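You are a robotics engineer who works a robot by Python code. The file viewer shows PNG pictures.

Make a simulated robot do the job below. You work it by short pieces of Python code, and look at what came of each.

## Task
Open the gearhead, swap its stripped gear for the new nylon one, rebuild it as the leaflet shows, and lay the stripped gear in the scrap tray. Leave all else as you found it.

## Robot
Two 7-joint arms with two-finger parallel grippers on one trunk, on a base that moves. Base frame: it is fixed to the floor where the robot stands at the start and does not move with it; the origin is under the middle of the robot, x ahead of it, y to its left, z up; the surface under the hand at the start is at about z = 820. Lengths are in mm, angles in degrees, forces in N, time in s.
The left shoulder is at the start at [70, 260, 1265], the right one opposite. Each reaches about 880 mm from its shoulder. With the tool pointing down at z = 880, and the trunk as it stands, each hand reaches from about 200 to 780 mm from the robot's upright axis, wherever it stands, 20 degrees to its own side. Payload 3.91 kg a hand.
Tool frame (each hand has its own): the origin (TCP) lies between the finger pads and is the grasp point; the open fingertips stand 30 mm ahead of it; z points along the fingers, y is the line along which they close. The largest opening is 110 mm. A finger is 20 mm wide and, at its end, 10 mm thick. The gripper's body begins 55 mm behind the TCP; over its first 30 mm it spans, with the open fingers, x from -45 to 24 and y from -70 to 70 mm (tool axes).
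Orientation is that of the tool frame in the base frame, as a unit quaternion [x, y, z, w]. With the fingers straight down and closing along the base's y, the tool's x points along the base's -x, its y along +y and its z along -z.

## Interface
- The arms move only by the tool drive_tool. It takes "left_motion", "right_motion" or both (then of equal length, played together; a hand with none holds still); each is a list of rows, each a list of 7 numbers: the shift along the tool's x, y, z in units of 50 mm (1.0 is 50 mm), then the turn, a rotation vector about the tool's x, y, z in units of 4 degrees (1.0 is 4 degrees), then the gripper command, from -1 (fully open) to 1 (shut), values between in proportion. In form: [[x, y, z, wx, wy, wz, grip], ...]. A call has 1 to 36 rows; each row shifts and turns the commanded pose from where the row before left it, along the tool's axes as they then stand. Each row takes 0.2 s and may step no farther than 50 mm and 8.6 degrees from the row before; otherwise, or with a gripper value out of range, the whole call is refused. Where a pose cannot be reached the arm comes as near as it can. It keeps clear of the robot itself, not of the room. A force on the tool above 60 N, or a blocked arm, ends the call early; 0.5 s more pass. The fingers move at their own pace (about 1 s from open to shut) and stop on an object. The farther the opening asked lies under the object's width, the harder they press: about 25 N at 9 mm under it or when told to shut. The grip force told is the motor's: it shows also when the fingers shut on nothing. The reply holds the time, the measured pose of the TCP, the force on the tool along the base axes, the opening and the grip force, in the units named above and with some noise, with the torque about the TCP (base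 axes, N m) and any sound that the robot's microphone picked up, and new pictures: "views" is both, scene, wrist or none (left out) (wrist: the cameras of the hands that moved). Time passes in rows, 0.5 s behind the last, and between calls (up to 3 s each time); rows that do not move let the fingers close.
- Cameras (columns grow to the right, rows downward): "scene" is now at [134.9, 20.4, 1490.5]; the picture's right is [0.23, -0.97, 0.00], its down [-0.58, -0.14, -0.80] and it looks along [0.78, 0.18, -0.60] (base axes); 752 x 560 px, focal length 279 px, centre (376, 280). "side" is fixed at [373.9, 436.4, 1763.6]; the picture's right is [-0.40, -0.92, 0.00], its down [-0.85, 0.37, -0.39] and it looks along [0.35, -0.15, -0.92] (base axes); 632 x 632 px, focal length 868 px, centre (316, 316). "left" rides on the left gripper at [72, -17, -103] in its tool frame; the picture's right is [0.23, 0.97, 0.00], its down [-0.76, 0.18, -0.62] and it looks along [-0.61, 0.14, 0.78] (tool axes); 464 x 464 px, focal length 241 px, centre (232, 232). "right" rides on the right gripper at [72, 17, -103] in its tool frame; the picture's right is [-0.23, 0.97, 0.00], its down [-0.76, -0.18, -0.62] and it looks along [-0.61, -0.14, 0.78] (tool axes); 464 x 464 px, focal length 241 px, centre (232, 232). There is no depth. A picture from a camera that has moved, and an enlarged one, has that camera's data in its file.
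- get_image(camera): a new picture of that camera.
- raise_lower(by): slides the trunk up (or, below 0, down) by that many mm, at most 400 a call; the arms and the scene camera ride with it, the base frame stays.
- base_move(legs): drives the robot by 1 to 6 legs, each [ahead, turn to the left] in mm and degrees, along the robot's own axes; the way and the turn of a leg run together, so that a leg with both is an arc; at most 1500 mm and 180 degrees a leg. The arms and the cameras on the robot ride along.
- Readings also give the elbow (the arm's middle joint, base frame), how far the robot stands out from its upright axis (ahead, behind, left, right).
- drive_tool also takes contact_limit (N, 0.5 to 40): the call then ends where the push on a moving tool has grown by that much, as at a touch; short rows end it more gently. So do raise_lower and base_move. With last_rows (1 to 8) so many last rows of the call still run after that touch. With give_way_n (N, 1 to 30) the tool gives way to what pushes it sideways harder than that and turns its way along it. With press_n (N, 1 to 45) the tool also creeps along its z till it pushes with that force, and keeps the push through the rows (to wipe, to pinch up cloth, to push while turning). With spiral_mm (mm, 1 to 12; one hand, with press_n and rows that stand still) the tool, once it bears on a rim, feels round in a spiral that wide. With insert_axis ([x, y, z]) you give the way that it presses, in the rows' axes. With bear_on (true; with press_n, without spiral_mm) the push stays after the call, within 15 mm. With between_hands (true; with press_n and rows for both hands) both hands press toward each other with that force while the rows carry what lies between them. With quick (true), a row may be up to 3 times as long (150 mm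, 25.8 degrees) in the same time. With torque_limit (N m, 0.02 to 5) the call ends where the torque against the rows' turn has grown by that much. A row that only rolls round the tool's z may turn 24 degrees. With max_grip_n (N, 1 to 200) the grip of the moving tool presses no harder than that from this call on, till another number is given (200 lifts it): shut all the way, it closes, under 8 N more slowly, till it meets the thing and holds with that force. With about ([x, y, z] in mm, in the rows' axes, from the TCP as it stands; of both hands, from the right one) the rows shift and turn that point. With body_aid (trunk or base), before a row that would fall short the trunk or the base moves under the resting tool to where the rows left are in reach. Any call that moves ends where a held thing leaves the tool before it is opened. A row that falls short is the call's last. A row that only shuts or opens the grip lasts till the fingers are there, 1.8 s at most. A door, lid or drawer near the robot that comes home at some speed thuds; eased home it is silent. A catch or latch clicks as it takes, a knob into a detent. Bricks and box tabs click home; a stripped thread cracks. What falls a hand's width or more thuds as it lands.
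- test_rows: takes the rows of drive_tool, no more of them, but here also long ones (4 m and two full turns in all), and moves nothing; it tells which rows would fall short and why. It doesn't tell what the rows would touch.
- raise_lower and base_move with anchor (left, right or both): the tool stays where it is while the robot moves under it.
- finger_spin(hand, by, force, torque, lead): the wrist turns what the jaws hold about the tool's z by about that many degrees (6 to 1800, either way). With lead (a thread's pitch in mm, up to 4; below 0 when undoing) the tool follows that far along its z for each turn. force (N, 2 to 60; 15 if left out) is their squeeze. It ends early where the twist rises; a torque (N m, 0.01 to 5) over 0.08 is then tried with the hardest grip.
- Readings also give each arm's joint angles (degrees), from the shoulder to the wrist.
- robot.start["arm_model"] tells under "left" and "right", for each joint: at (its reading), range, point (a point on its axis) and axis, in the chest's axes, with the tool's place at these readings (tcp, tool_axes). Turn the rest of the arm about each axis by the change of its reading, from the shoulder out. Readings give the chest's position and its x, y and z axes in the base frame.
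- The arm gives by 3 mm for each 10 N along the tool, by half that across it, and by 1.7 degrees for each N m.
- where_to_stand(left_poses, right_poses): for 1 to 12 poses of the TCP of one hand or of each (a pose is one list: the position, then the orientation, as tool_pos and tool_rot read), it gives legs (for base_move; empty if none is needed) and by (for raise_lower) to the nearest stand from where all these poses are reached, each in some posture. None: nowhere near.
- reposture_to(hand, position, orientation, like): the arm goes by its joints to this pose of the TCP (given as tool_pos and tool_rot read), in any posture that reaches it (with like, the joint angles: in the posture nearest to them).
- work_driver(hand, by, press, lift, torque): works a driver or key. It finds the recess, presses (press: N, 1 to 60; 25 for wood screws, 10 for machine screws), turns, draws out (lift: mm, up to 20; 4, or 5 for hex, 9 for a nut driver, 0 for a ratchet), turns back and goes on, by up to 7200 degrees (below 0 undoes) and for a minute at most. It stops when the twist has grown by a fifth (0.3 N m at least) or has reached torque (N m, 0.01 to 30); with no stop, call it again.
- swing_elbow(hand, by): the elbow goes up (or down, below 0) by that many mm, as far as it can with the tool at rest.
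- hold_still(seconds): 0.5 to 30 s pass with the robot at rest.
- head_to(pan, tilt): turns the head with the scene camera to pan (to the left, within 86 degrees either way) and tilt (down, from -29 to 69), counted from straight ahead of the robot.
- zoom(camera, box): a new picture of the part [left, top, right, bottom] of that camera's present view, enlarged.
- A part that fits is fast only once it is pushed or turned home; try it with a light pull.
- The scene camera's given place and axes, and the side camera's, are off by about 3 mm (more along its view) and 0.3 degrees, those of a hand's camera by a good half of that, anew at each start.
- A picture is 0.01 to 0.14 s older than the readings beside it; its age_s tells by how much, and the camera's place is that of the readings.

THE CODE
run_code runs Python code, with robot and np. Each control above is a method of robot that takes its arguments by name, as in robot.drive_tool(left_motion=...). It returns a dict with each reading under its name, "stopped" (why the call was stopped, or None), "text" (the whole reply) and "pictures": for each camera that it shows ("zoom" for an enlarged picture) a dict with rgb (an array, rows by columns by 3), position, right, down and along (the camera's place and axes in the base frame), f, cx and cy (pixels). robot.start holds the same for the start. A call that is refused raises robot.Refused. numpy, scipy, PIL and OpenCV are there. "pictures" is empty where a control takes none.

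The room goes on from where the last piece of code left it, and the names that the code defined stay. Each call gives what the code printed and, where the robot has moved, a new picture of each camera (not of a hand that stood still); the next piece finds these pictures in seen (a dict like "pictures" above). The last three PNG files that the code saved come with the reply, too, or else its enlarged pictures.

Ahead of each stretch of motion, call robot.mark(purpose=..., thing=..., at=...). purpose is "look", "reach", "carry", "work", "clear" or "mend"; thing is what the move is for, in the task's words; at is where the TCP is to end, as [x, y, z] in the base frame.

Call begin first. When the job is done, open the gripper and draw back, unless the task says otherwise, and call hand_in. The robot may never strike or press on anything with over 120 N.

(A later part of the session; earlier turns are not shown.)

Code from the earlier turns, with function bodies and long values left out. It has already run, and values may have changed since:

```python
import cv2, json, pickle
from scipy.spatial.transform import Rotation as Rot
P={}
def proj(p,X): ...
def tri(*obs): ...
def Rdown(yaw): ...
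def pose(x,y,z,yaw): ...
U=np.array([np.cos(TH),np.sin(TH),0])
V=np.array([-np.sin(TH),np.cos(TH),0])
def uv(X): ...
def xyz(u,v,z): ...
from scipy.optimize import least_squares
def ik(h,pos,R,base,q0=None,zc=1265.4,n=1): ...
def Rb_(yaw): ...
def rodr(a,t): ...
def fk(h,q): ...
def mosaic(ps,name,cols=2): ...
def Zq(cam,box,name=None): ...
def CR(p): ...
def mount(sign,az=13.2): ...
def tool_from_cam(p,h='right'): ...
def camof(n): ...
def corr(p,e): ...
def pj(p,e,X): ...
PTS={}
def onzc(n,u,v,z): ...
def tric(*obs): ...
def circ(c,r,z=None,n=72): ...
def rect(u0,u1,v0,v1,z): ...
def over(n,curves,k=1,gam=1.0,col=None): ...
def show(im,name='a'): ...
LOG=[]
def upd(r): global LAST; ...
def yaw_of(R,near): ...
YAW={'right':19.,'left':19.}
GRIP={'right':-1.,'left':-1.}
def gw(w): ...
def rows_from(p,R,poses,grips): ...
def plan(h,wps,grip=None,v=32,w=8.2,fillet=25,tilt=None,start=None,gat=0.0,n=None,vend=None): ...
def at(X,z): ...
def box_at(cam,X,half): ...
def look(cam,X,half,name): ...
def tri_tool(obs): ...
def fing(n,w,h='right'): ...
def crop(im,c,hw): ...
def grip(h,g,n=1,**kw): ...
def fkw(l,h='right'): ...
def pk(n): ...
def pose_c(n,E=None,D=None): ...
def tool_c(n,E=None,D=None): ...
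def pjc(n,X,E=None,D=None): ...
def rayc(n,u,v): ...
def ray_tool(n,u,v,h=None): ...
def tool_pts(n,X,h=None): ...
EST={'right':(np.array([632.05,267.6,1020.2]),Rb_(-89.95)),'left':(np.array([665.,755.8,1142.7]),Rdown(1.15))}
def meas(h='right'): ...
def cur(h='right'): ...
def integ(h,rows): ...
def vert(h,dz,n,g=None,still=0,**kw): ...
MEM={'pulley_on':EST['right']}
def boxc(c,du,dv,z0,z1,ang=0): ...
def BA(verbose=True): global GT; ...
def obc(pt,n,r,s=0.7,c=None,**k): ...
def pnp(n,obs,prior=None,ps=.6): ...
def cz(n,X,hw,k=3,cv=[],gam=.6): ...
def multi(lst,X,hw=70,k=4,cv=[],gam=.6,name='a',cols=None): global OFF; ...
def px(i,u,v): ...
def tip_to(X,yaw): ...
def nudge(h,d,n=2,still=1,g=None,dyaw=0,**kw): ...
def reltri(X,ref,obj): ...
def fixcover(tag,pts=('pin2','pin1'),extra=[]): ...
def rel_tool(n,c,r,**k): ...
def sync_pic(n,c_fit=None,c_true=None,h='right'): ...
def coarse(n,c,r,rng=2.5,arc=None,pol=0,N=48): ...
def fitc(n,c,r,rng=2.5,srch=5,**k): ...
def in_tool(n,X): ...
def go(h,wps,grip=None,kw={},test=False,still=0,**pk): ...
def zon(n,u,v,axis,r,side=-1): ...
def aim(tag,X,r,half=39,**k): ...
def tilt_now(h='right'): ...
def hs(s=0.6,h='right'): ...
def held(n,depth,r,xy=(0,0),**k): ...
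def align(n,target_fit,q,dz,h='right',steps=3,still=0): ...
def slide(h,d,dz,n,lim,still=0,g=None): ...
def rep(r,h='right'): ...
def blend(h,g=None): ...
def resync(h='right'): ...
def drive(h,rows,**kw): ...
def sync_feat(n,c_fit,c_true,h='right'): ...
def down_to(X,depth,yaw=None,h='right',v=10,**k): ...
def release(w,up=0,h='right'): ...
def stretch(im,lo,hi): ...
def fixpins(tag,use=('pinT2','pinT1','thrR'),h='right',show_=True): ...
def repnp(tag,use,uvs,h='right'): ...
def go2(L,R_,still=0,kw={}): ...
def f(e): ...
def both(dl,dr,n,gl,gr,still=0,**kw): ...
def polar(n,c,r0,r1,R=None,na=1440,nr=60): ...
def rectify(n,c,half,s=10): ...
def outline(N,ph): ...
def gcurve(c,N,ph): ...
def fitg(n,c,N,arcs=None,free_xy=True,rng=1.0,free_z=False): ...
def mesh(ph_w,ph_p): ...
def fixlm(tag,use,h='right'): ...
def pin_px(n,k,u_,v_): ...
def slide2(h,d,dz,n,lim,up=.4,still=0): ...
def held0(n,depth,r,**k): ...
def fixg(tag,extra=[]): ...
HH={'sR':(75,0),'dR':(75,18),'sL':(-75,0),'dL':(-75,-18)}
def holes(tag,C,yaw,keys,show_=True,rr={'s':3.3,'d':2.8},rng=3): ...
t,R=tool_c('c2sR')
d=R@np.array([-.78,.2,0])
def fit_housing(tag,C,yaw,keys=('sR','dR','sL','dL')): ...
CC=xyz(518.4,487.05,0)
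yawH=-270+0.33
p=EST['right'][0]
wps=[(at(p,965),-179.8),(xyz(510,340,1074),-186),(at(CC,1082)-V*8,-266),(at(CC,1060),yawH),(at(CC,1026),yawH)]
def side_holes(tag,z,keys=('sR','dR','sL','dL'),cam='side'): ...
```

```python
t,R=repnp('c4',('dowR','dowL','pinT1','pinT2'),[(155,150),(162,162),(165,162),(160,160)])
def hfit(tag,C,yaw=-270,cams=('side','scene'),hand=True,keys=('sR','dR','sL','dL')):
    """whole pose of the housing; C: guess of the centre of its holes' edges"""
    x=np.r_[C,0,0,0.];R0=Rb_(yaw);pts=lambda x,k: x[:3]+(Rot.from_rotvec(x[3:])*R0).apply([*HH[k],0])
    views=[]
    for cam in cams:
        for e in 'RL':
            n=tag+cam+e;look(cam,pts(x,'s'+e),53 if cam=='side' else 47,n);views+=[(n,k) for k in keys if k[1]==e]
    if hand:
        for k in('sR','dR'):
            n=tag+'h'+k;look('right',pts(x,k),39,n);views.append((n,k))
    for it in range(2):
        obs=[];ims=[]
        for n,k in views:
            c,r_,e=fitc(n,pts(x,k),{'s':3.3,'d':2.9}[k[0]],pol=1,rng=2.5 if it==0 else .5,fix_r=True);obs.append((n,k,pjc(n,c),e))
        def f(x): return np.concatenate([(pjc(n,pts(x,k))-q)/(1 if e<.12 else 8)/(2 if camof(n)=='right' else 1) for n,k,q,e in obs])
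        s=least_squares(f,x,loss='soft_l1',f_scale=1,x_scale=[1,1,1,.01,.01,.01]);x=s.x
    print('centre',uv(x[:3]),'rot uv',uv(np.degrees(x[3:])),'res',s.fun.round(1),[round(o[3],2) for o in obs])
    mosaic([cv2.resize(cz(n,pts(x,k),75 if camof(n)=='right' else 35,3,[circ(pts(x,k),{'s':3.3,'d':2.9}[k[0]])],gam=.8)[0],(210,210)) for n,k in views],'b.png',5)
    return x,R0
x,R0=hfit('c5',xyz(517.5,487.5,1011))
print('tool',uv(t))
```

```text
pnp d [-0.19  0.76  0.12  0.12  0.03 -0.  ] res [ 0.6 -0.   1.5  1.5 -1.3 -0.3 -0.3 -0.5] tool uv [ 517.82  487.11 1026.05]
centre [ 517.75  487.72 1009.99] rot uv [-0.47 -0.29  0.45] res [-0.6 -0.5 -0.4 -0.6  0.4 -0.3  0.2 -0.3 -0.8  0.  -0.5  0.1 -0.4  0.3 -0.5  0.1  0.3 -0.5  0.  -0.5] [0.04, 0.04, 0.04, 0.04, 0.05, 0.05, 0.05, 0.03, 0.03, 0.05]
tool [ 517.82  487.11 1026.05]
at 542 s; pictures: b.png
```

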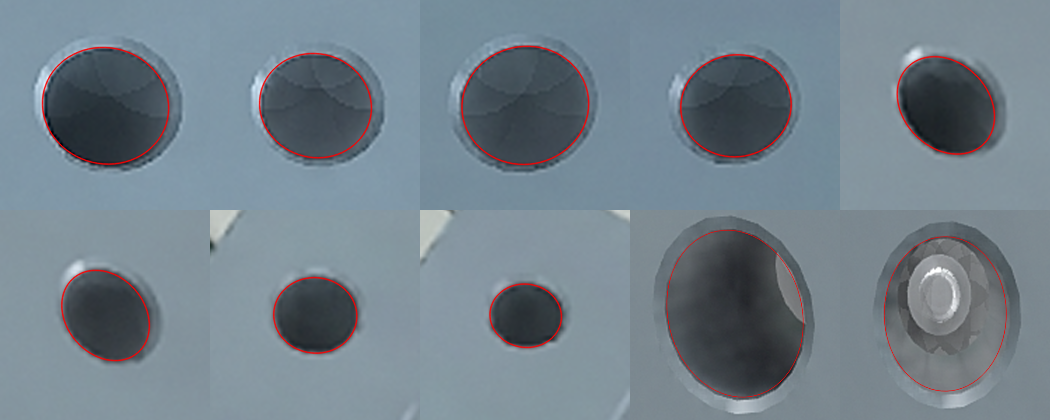

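```python
def carry_fix(Bc,d,rotv,n,still=0,h='right',**kw):
    """shift the point Bc of the held thing by d and turn about it by rotv (deg, base axes); side part in the first rows"""
    p,R=EST[h];g=GRIP[h];poses=[]
    for i in range(n):
        s=min(1,(i+1)/min(n,2));Rr=Rot.from_rotvec(np.radians(rotv)*s)
        poses.append((Bc+at(d,0)*s+[0,0,d[2]*(i+1)/n]+Rr.apply(p-Bc),Rr*R))
    r=drive(h,rows_from(p,R,poses,[g]*n)+[[0,0,0,0,0,0,g]]*still,**kw);rep(r,h)
    if not r['stopped']: YAW[h]+=rotv[2]
    return r
HT=xyz(518.33,487.05,927.5)
Bc=x[:3]+Rot.from_rotvec(x[3:]).apply([0,0,-45.45]);print(uv(Bc))
robot.mark(purpose='carry',thing='housing onto its dowels',at=list(map(float,at(CC,989))))
r=carry_fix(Bc,at(HT,937.5)-Bc,-np.degrees(x[3:])*[.8,.8,1]+[0,0,.07],6,still=1,contact_limit=6)
```

```text
[517.98 487.35 964.54]
[543.6] right meas [518.72 487.95 998.5 ] diff [ 0.31  1.54 -0.51] yaw -270.27 tilt [0.22 0.26] F [ 0.09 -0.29 -3.7 ] M [ 0.01 -0.01 -0.01] w 59.9 gf 25.4 q4,7 [109. 130.]
at 544 s; pictures: scene, right, side
```

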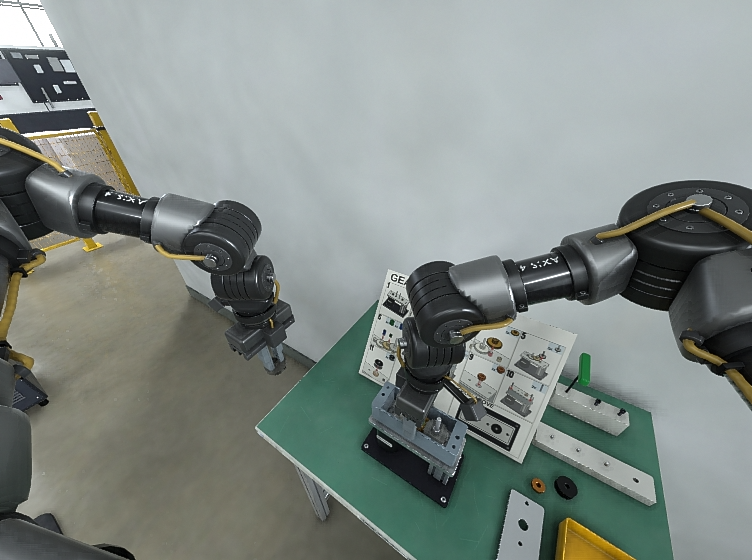

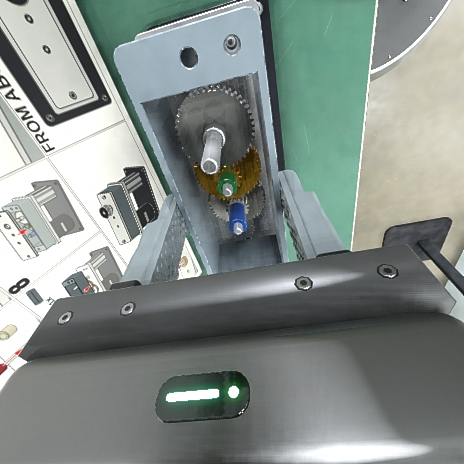

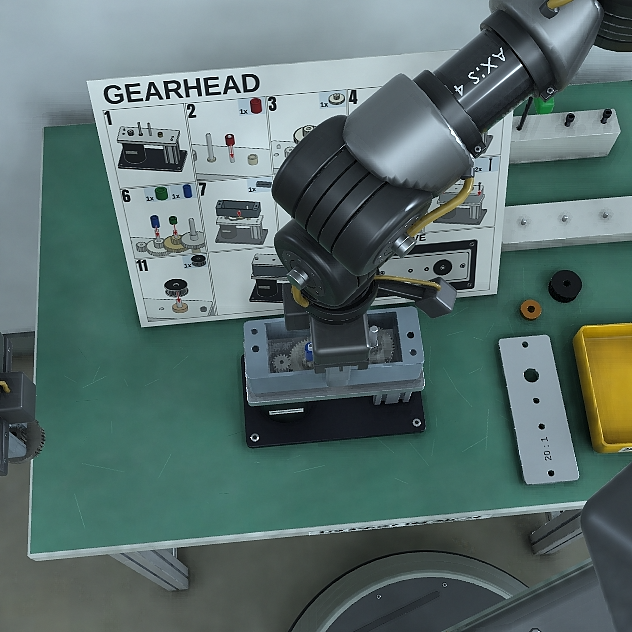

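```python
x,R0=hfit('c6',xyz(518.3,487.1,983),hand=False)
look('right',PTS['dowR'],39,'c6dowR');show(over('c6dowR',[],1,.8),'a')
Bc=x[:3]+Rot.from_rotvec(x[3:]).apply([0,0,-45.45]);print(uv(Bc))
```

```text
centre [518.47 487.98 983.08] rot uv [-0.24  0.21 -0.1 ] res [ 0.  -0.3  0.1 -0.3  0.5 -0.2  0.7 -0.3 -0.8  0.1 -0.6  0.1 -0.6  0.2 -0.7  0.1] [0.04, 0.08, 0.04, 0.04, 0.05, 0.05, 0.01, 0.06]
[518.3  487.78 937.63]
at 544 s; pictures: b.png, a.png
```

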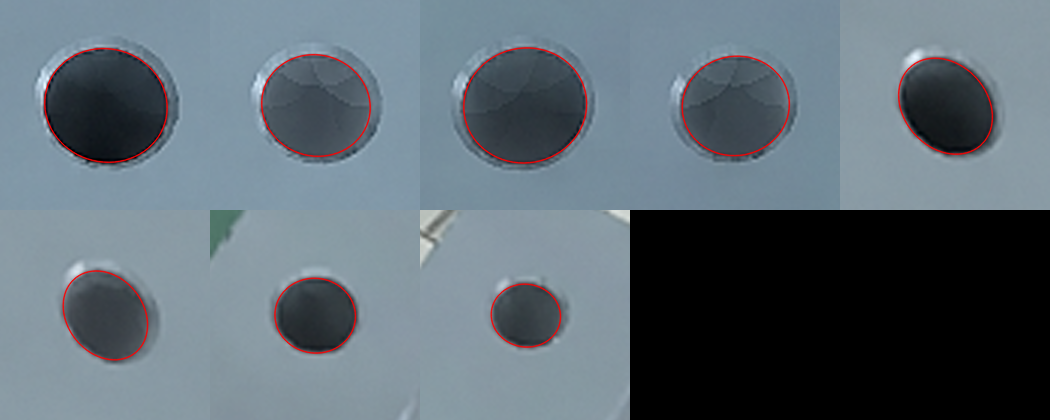

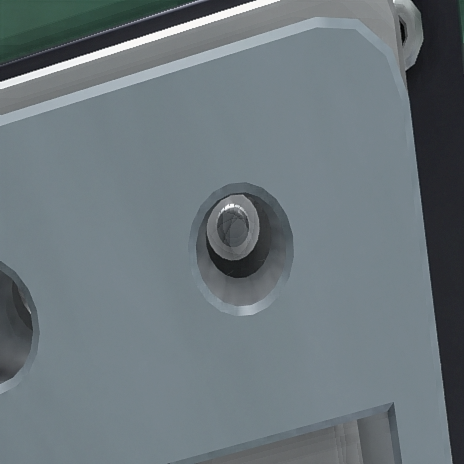

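```python
r=carry_fix(Bc,xyz(0,-.7,-13),np.array([0,0,.15]),8,contact_limit=9)
x,R0=hfit('c7',xyz(518.3,487.1,973.5),hand=False)
```

```text
[545.4] right meas [518.84 486.28 989.02] diff [0.42 0.57 3.02] yaw -270.16 tilt [0.39 0.07] F [0.7  0.75 0.5 ] M [ 0.   -0.18  0.04] w 59.9 gf 25.0 q4,7 [109. 130.]
centre [518.78 487.32 972.91] rot uv [ 0.2   0.08 -0.06] res [-0.1 -0.2  0.2 -0.3  0.8 -0.2  0.7 -0.3 -1.   0.  -0.7  0.  -0.6  0.2 -0.6  0.1] [0.04, 0.04, 0.05, 0.04, 0.05, 0.05, 0.06, 0.06]
at 545 s; pictures: scene, right, side, b.png
```

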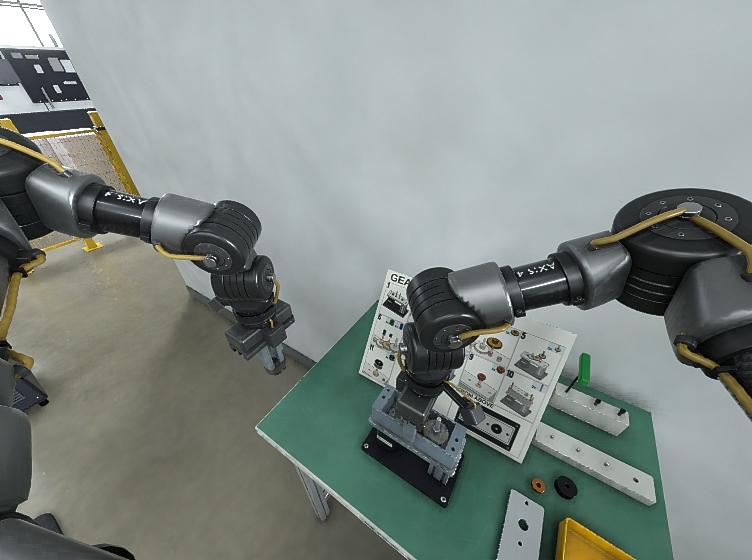

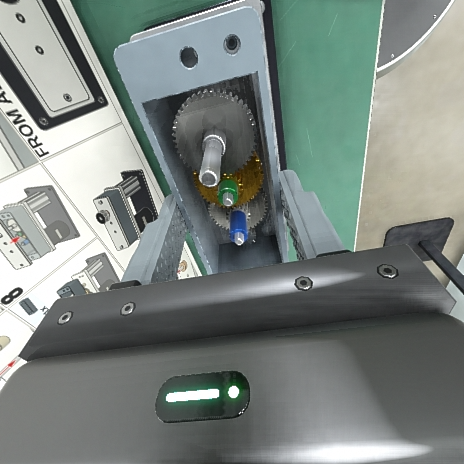

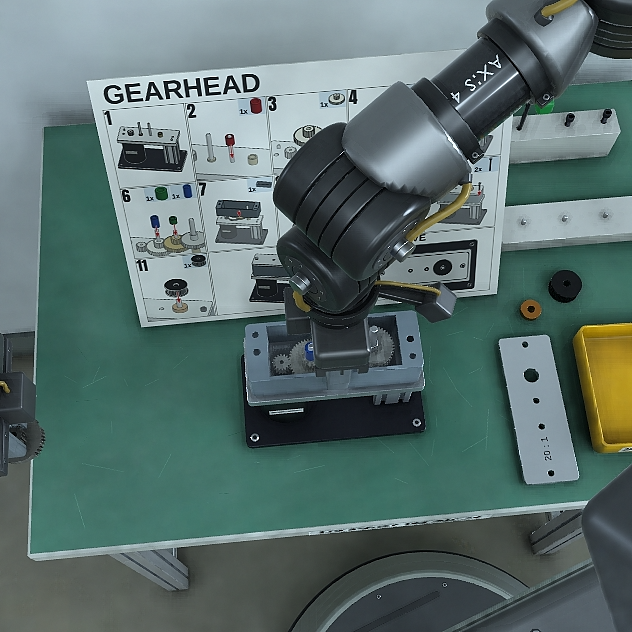

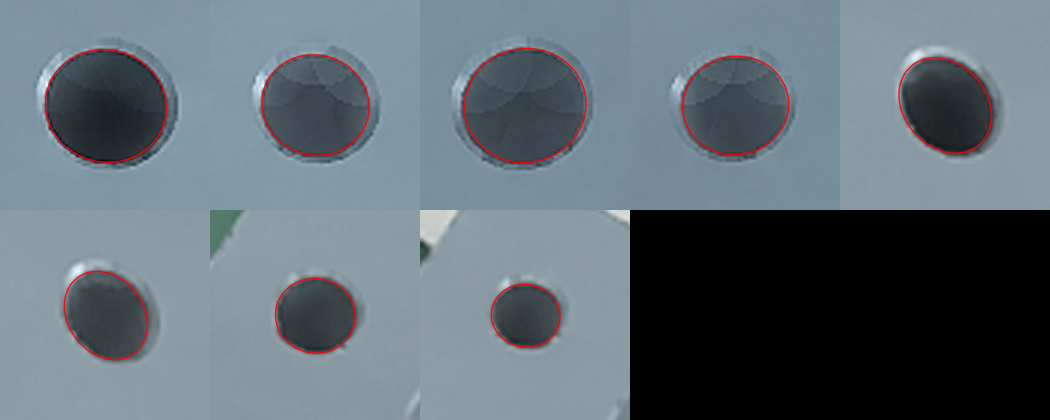

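```python
robot.mark(purpose='clear',thing='housing',at=list(map(float,at(CC,1055))))
release(72)
EST['right']=(meas('right')[0],EST['right'][1]);blend('right',.5)
CP=xyz(477.8,258.8,852)
robot.mark(purpose='reach',thing='cover',at=list(map(float,CP)))
p=EST['right'][0]
wps=[(at(p,1058),-270),(xyz(518,400,1056),-235),(xyz(510,335,985),-192),(xyz(495,300,918),-180),(xyz(478.5,259.5,895),-180),(xyz(478.3,259.2,872),-180)]
go('right',wps,grip=gw(72),fillet=[16,30,30,20,14],test=True)
r=go('right',wps,grip=gw(72),fillet=[16,30,30,20,14],still=3)
```

```text
[547.0] right meas [518.18 486.54 987.85] diff [-0.25  0.83  1.85] yaw -270.20 tilt [0.21 0.01] F [-0.38  0.51  0.8 ] M [-0.01  0.02  0.01] w 71.8 gf 0.0 q4,7 [109. 130.]
18 every row is in reach
[551.3] right meas [481.09 258.07 869.4 ] diff [ 0.56 -0.23 -0.52] yaw -179.79 tilt [0.24 0.01] F [-0.44  0.38  0.1 ] M [-0.01  0.02  0.02] w 71.8 gf 0.0 q4,7 [139.  41.]
at 551 s; pictures: scene, right, side
```

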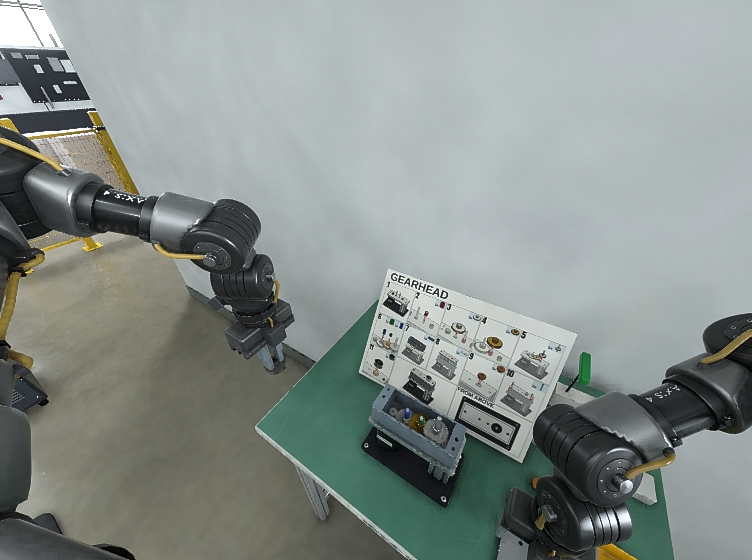

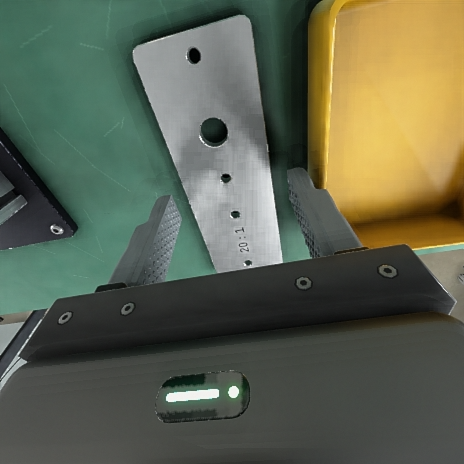

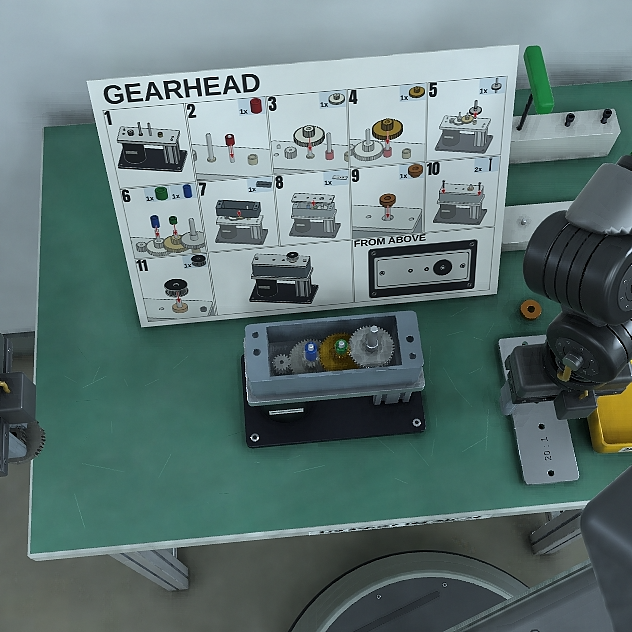

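```python
CH={'sR':(75,3.3),'big':(37.55,8.3),'p2':(7.4,3.3),'p1':(-22.55,3.3),'sL':(-75,3.3)}
def cfit(tag,x0,keys=('sR','big','p2','p1'),tilt_sd=.3,free_r=False,arcs={}):
    """cover pose in the tool: centre of the holes' edges and rotation"""
    x=np.array(x0,float);P0=lambda x,k: x[:3]+Rot.from_rotvec(x[3:]).apply([CH[k][0],0,0])
    look('right',at(EST['right'][0],EST['right'][0][2]-30),39,tag)
    for k in keys: look('right',tool_pts(tag,P0(x,k))[0],39,tag+k)
    for it in range(2):
        obs=[]
        for k in keys:
            n=tag+k;c,r_,e=fitc(n,tool_pts(n,P0(x,k))[0],CH[k][1],pol=1,rng=3.5 if it==0 else .5,fix_r=not free_r,arc=arcs.get(k));obs.append((n,k,pjc(n,c),e,r_))
        f=lambda x: np.r_[np.concatenate([(pjc(n,tool_pts(n,P0(x,k))[0])-q)/(1 if e<.1 else 6) for n,k,q,e,r_ in obs]),np.degrees(x[3:5])/[.05,tilt_sd]]
        s=least_squares(f,x,loss='soft_l1',x_scale=[1,1,1,.01,.01,.01]);x=s.x
    print('cover in tool',x[:3],np.degrees(x[3:]),'res',s.fun.round(1),[(round(o[3],2),round(o[4],2)) for o in obs])
    mosaic([cz(tag+k,tool_pts(tag+k,P0(x,k))[0],100,2,[circ(tool_pts(tag+k,P0(x,k))[0],CH[k][1])],gam=.8)[0] for k in keys],'c.png',len(keys))
    return x
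xc=cfit('c8',[-3,-1,43,0,0,0],free_r=True)
look('side',at(CC,960),110,'c9');show(over('c9',[],2,.9),'a')
```

```text
cover in tool [-0.97 -1.92 43.1 ] [-0.    0.06  0.21] res [ 0.1  0.1 -0.2 -0.6  0.1  0.5  0.  -0.1 -0.   0.2] [(0.02, np.float64(3.34)), (0.02, np.float64(8.31)), (0.0, np.float64(3.34)), (0.03, np.float64(3.33))]
at 551 s; pictures: c.png, a.png
```

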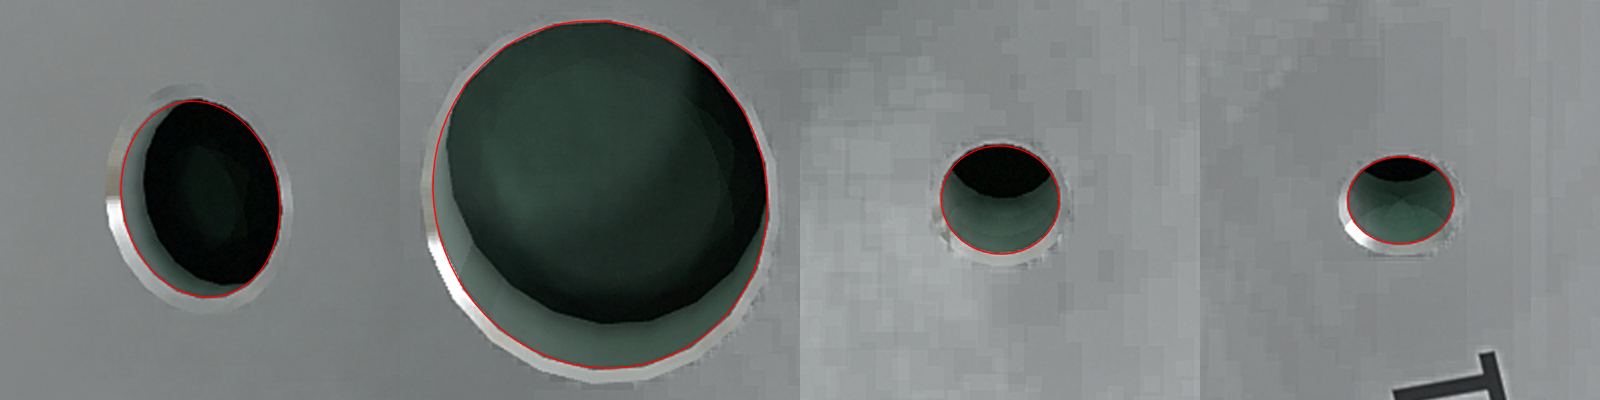

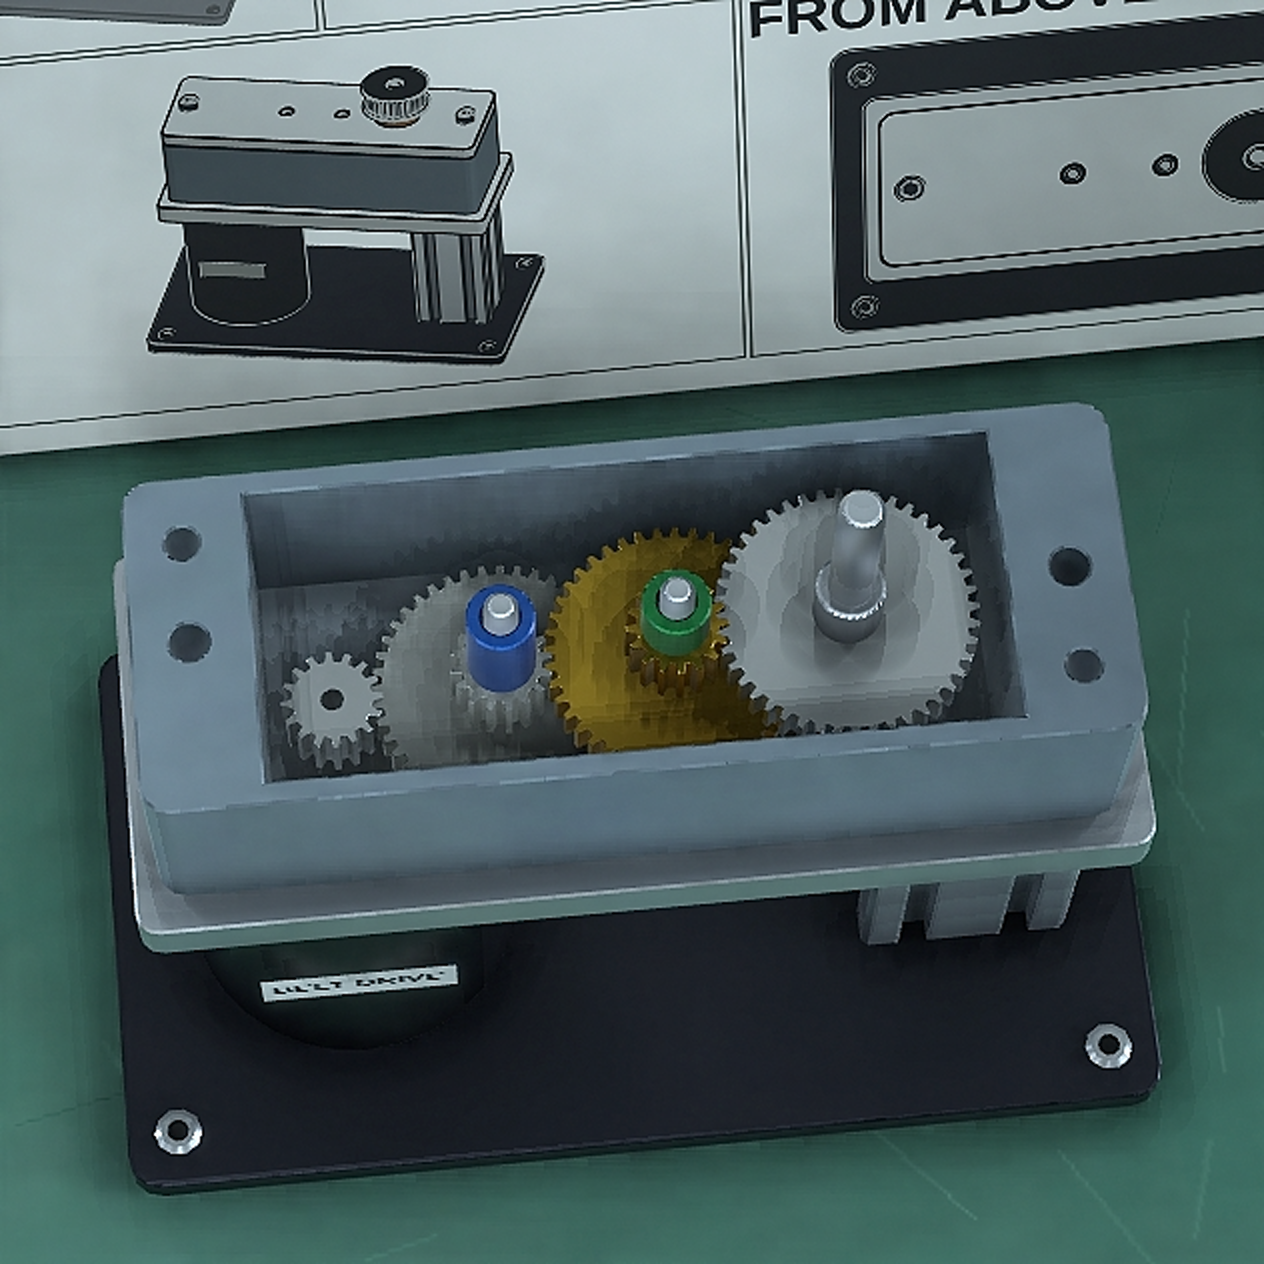

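```python
t,R=tool_c('c8');d=R@np.array([xc[0],xc[1],0]);r=nudge('right',at(d,-18.4),n=5,still=0,dyaw=-.2,contact_limit=6)
r=grip('right',1.0)
xc=cfit('d1',[0,0,24.7,0,0,0])
```

```text
[552.8] right meas [476.97 260.75 852.04] diff [-2.58  0.53  0.52] yaw -180.21 tilt [0.26 0.11] F [ 0.31 -0.32  0.1 ] M [-0.03  0.01 -0.02] w 71.8 gf 0.1 q4,7 [136.  39.]
[553.8] right meas [477.75 260.58 851.92] diff [-1.79  0.36  0.4 ] yaw -180.15 tilt [0.21 0.08] F [-0.51 -0.06  0.2 ] M [ 0.02  0.03 -0.03] w 59.7 gf 24.7 q4,7 [136.  39.]
cover in tool [ 1.52 -0.03 25.06] [ 0.    0.11 -0.13] res [ 0.1  0.2 -0.3 -0.8  0.2  0.5 -0.   0.   0.   0.4] [(0.04, 3.3), (0.02, 8.3), (0.03, 3.3), (0.03, 3.3)]
at 554 s; pictures: scene, right, side, c.png
```

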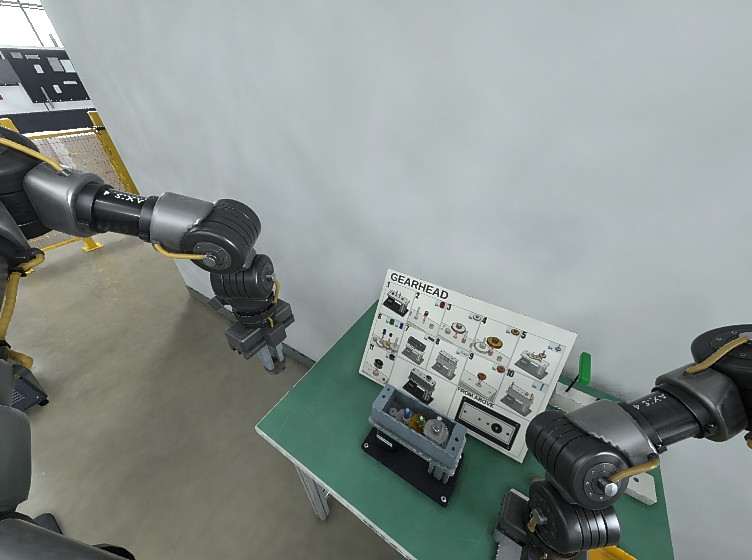

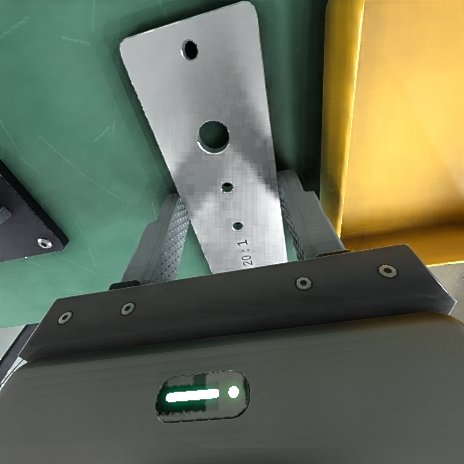

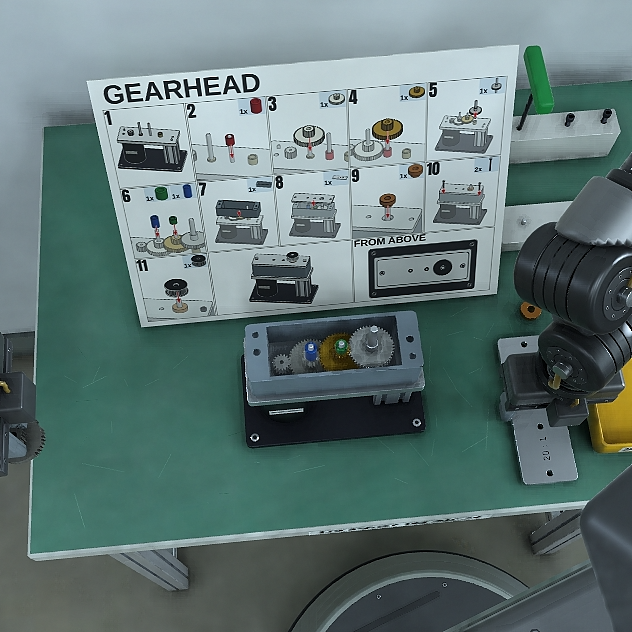

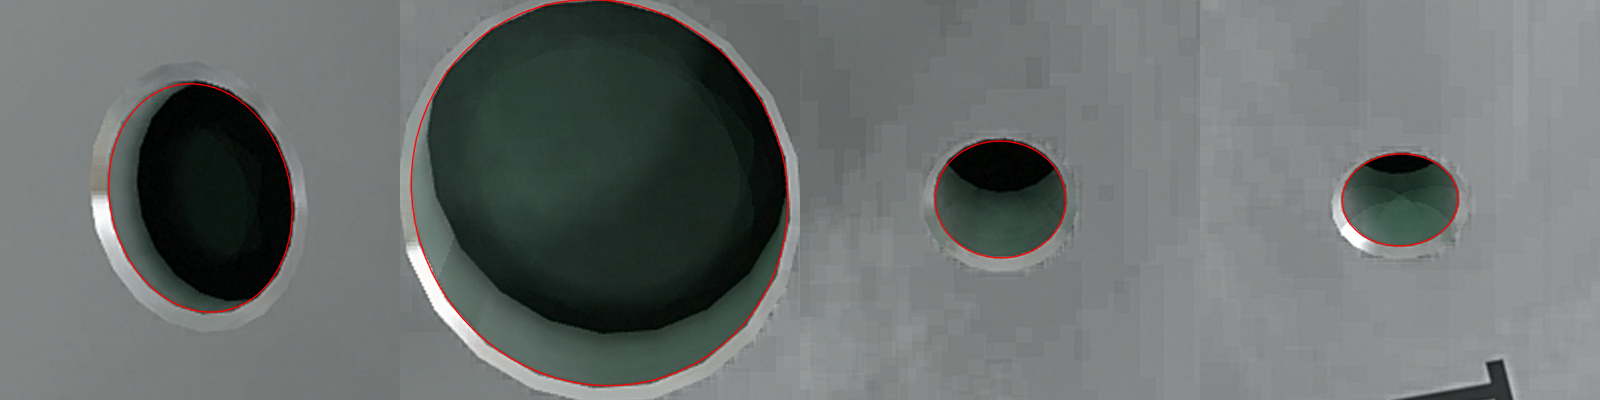

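```python
for k in ('cover_on','cover_park','housing_on','housing_on_meas','housing_park','housing_park2'):
    v=MEM[k];print(k,uv(v[0]) if isinstance(v,(tuple,list)) else v)
for L in LOG:
    if 'right_width' in L and 55<L['right_width']<62: print(L['clock'],uv(L['right_tool_pos']),L['right_width'],L['right_grip_force'],L['right_force'],(L['stopped'] or '')[:60])
```

```text
cover_on [ 518.55  486.86 1005.7 ]
cover_park [477.83 258.79 852.75]
housing_on [518.35 487.09 982.  ]
housing_on_meas [519.55 486.1  981.91]
housing_park [478.82 332.64 874.36]
housing_park2 [479.07 333.23 875.21]
340.3 [ 517.89  488.26 1005.2 ] 60.2 25.3 [-0.1, -0.2, -0.3] 
341.9 [ 519.46  487.61 1012.8 ] 60.2 25.4 [-0.6, 0.1, -1.8] 
344.1 [ 517.89  488.58 1050.5 ] 60.2 25.3 [-0.2, -0.4, -1.7] 
346.5 [ 493.46  318.9  1052.7 ] 60.2 25.0 [0.4, 0.4, -2.7] 
348.8 [ 494.72  317.63 1042.8 ] 60.2 24.9 [-0.2, -0.1, -2.4] 
351.4 [477.75 257.37 857.  ] 60.2 25.3 [-0.5, -0.5, -2.0] 
353.4 [477.76 258.64 852.8 ] 60.2 25.0 [0.0, -0.7, -2.9] stopped in row 7 (right hand): the force on the tool changed
360.8 [519.05 487.27 981.9 ] 59.7 24.8 [1.0, -0.4, 0.1] 
362.6 [518.17 488.04 994.7 ] 59.7 25.0 [0.2, -0.2, -4.2] 
366.4 [ 519.83  486.47 1078.4 ] 59.7 25.0 [0.4, -0.5, -3.3] 
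370.8 [478.26 334.37 886.6 ] 59.7 24.9 [0.2, -1.0, -3.1] 
373.1 [479.24 334.27 873.9 ] 59.7 25.1 [-0.4, -1.0, -1.3] 
373.9 [478.6  333.64 874.2 ] 59.8 24.8 [1.1, -1.2, 0.6] 
536.4 [477.91 334.15 873.6 ] 59.9 24.5 [-0.9, -0.9, 0.0] 
541.8 [ 518.33  488.51 1025.7 ] 59.9 25.3 [-0.5, -0.7, -3.8] 
543.6 [518.9  489.01 997.9 ] 59.9 25.4 [0.0, -0.3, -3.7] 
545.4 [519.01 487.05 988.8 ] 59.9 25.0 [0.9, 0.5, 0.5] 
553.8 [476.72 261.87 851.8 ] 59.7 24.7 [-0.5, 0.1, 0.2]
at 554 s; pictures: none, as the robot has not moved
```

```python
robot.mark(purpose='carry',thing='cover',at=list(map(float,at(CC,1048))))
r=vert('right',12,5)
xc2=cfit('d2',xc)
```

```text
[555.2] right meas [478.58 260.93 863.67] diff [-0.97  0.71  0.14] yaw -180.12 tilt [0.21 0.07] F [-0.79  0.16 -2.8 ] M [ 0.03 -0.02  0.02] w 59.7 gf 25.3 q4,7 [138.  41.]
cover in tool [ 1.5  -0.03 25.08] [ 0.    0.11 -0.14] res [ 0.1  0.2 -0.3 -0.7  0.2  0.4 -0.1  0.   0.   0.4] [(0.04, 3.3), (0.02, 8.3), (0.03, 3.3), (0.03, 3.3)]
at 555 s; pictures: scene, right, side, c.png
```

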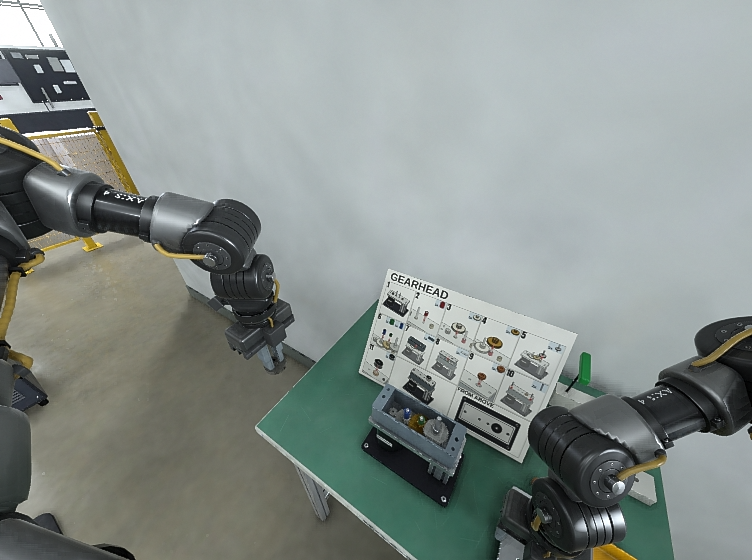

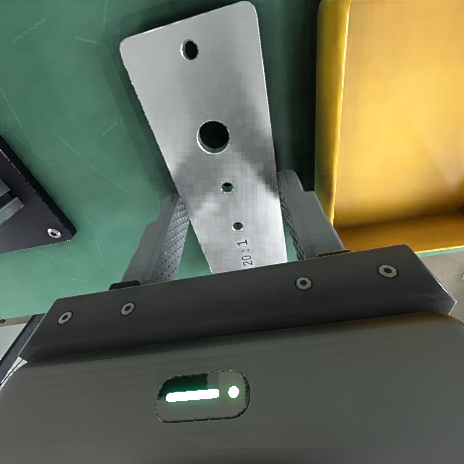

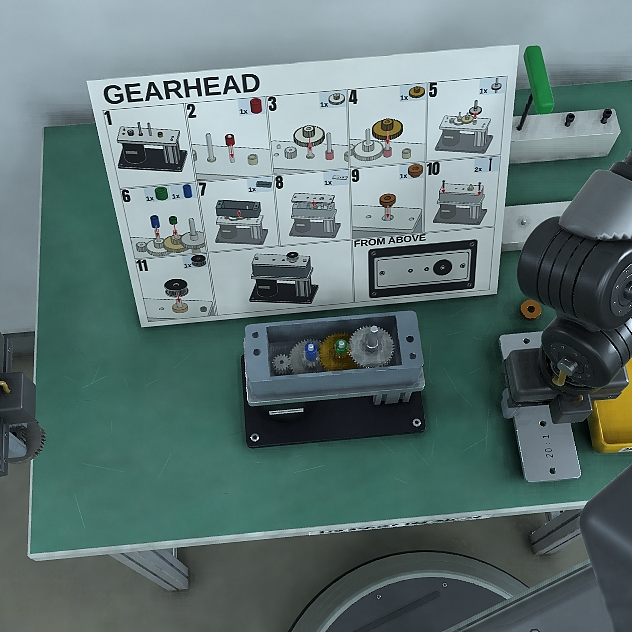

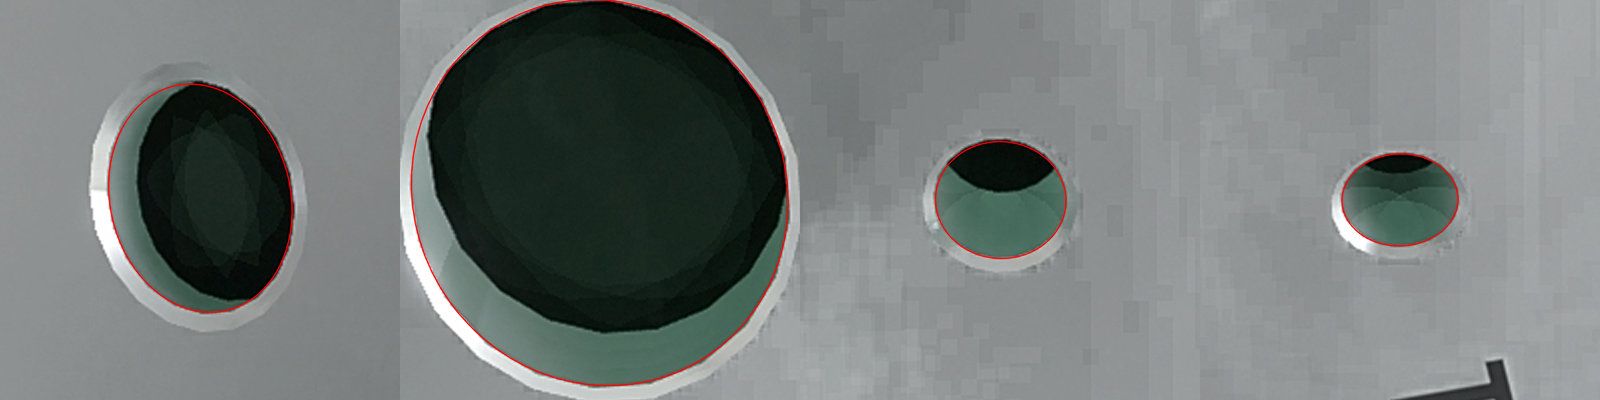

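```python
TC=xyz(518.55,488.55,1046)
wps=[(xyz(482,268,893),-180),(xyz(497,302,920),-180),(xyz(513,335,985),-180),(xyz(516,346,1054),-186),(at(TC,1058)-V*10,-265),(TC,-270.14)]
go('right',wps,fillet=[16,20,25,25,10],v=20,w=5,test=True)
r=go('right',wps,fillet=[16,20,25,25,10],v=20,w=5,still=3)
xc=cfit('d3',xc2)
```

```text
30 every row is in reach
[561.8] right meas [ 515.98  489.51 1045.65] diff [-0.51  0.19 -0.07] yaw -269.96 tilt [0.01 0.04] F [ 0.44  0.25 -2.  ] M [-0.05  0.04  0.04] w 59.7 gf 24.7 q4,7 [111. 131.]
cover in tool [ 1.54 -0.03 25.11] [ 0.    0.1  -0.11] res [ 0.1  0.2 -0.3 -0.8  0.1  0.6  0.  -0.   0.   0.3] [(0.05, 3.3), (0.02, 8.3), (0.05, 3.3), (0.06, 3.3)]
at 562 s; pictures: scene, right, side, c.png
```

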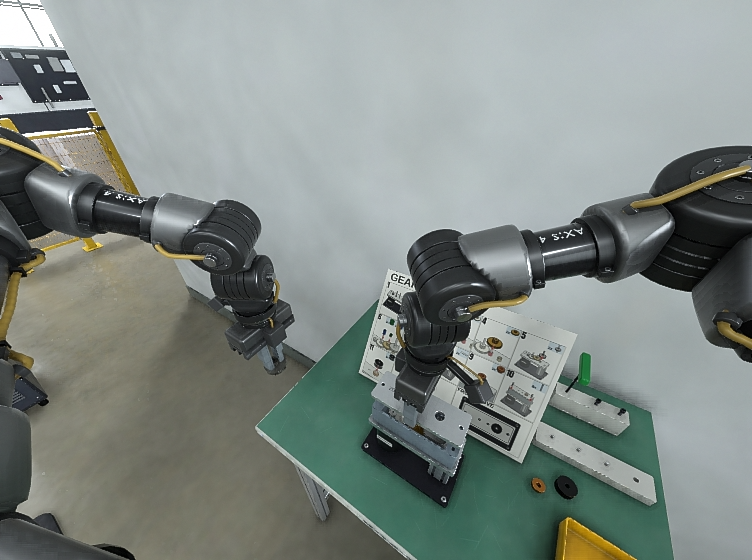

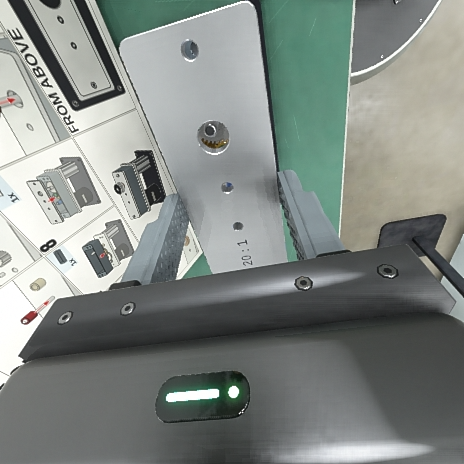

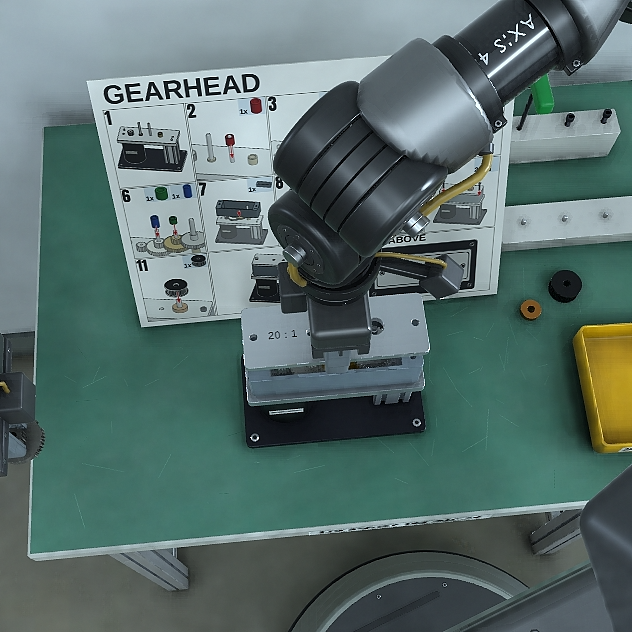

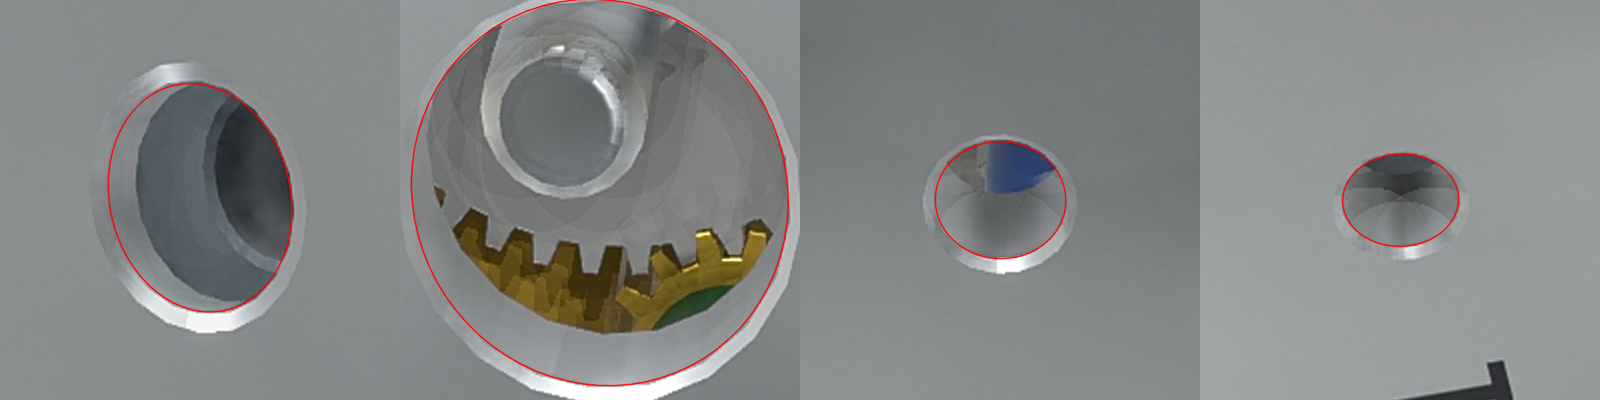

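```python
def covfit(tag,C,keys=('sR','sL','big'),cams=('side','scene'),skip=()):
    x=np.r_[C,0,0,0.];pts=lambda x,k: x[:3]+Rot.from_rotvec(x[3:]).apply(-V*CH[k][0])
    views=[]
    for cam in cams:
        for k in keys:
            if (cam,k) in skip: continue
            n=tag+cam+k;look(cam,pts(x,k),53 if cam=='side' else 47,n);views.append((n,k))
    for it in range(2):
        obs=[]
        for n,k in views:
            c,r_,e=fitc(n,pts(x,k),CH[k][1],pol=1,rng=3 if it==0 else .5,fix_r=True);obs.append((n,k,pjc(n,c),e))
        f=lambda x: np.r_[np.concatenate([(pjc(n,pts(x,k))-q)/(1 if e<.12 else 8) for n,k,q,e in obs]),np.degrees(x[3:]@V)/.05,(x[2]-C[2])/.7]
        s=least_squares(f,x,loss='soft_l1',f_scale=1,x_scale=[1,1,1,.01,.01,.01]);x=s.x
    print('centre',uv(x[:3]),'rot uv',uv(np.degrees(x[3:])),'res',s.fun.round(1),[round(o[3],2) for o in obs])
    mosaic([cv2.resize(cz(n,pts(x,k),35 if k!='big' else 70,3,[circ(pts(x,k),CH[k][1])],gam=.8)[0],(210,210)) for n,k in views],'b.png',len(views))
    return x
x=covfit('d4',xyz(516,488,1020.6),skip=[('side','big')])
ct,rt,e=fitc('d3big',PTS['shaft'],2.9,rng=3);print(uv(ct-PTS['shaft']),rt,e,'big hole (hand)',uv(tool_pts('d3big',xc[:3]+Rot.from_rotvec(xc[3:]).apply([37.55,0,0]))[0]-(ct-PTS['shaft'])))
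```

```text
centre [ 515.83  487.52 1020.5 ] rot uv [-0.19  0.    0.18] res [ 0.3 -0.4  0.5 -0.3 -0.5 -0.2 -0.4  0.  -0.5  0.4  0.  -0.1] [0.04, 0.04, 0.05, 0.08, 0.04]
[-0.04  1.07  0.  ] 2.9708292534008676 0.018741352559999758 big hole (hand) [ 516.04  449.53 1020.43]
at 562 s; pictures: b.png
```

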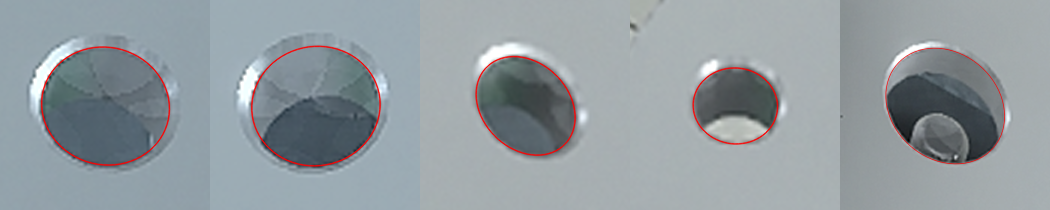

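```python
robot.mark(purpose='carry',thing='cover onto the housing',at=list(map(float,at(TC,1005.5))))
r=carry_fix(x[:3],xyz(2.6,-.25,-33),np.array([0,0,-.15])+U*.1,7,still=1,contact_limit=6)
x=covfit('d5',xyz(518.5,487.2,987.5),skip=[('side','big'),('scene','big')])
xc=cfit('d6',xc)
```

```text
[563.6] right meas [ 519.87  488.3  1013.32] diff [ 0.77 -0.72  0.59] yaw -269.99 tilt [0.02 0.  ] F [-0.29 -0.09 -0.8 ] M [-0.01  0.02 -0.01] w 59.7 gf 24.8 q4,7 [109. 130.]
centre [519.63 487.03 987.85] rot uv [-0.12 -0.    0.25] res [-0.1 -0.3  0.5 -0.4 -0.6  0.2 -0.3  0.4 -0.   0.5] [0.05, 0.04, 0.05, 0.05]
cover in tool [ 1.54 -0.01 25.08] [ 0.    0.14 -0.11] res [ 0.2  0.2 -0.6 -0.6  0.2  0.3  0.1  0.1  0.   0.5] [(0.05, 3.3), (0.04, 8.3), (0.05, 3.3), (0.05, 3.3)]
at 564 s; pictures: scene, right, side, b.png, c.png
```

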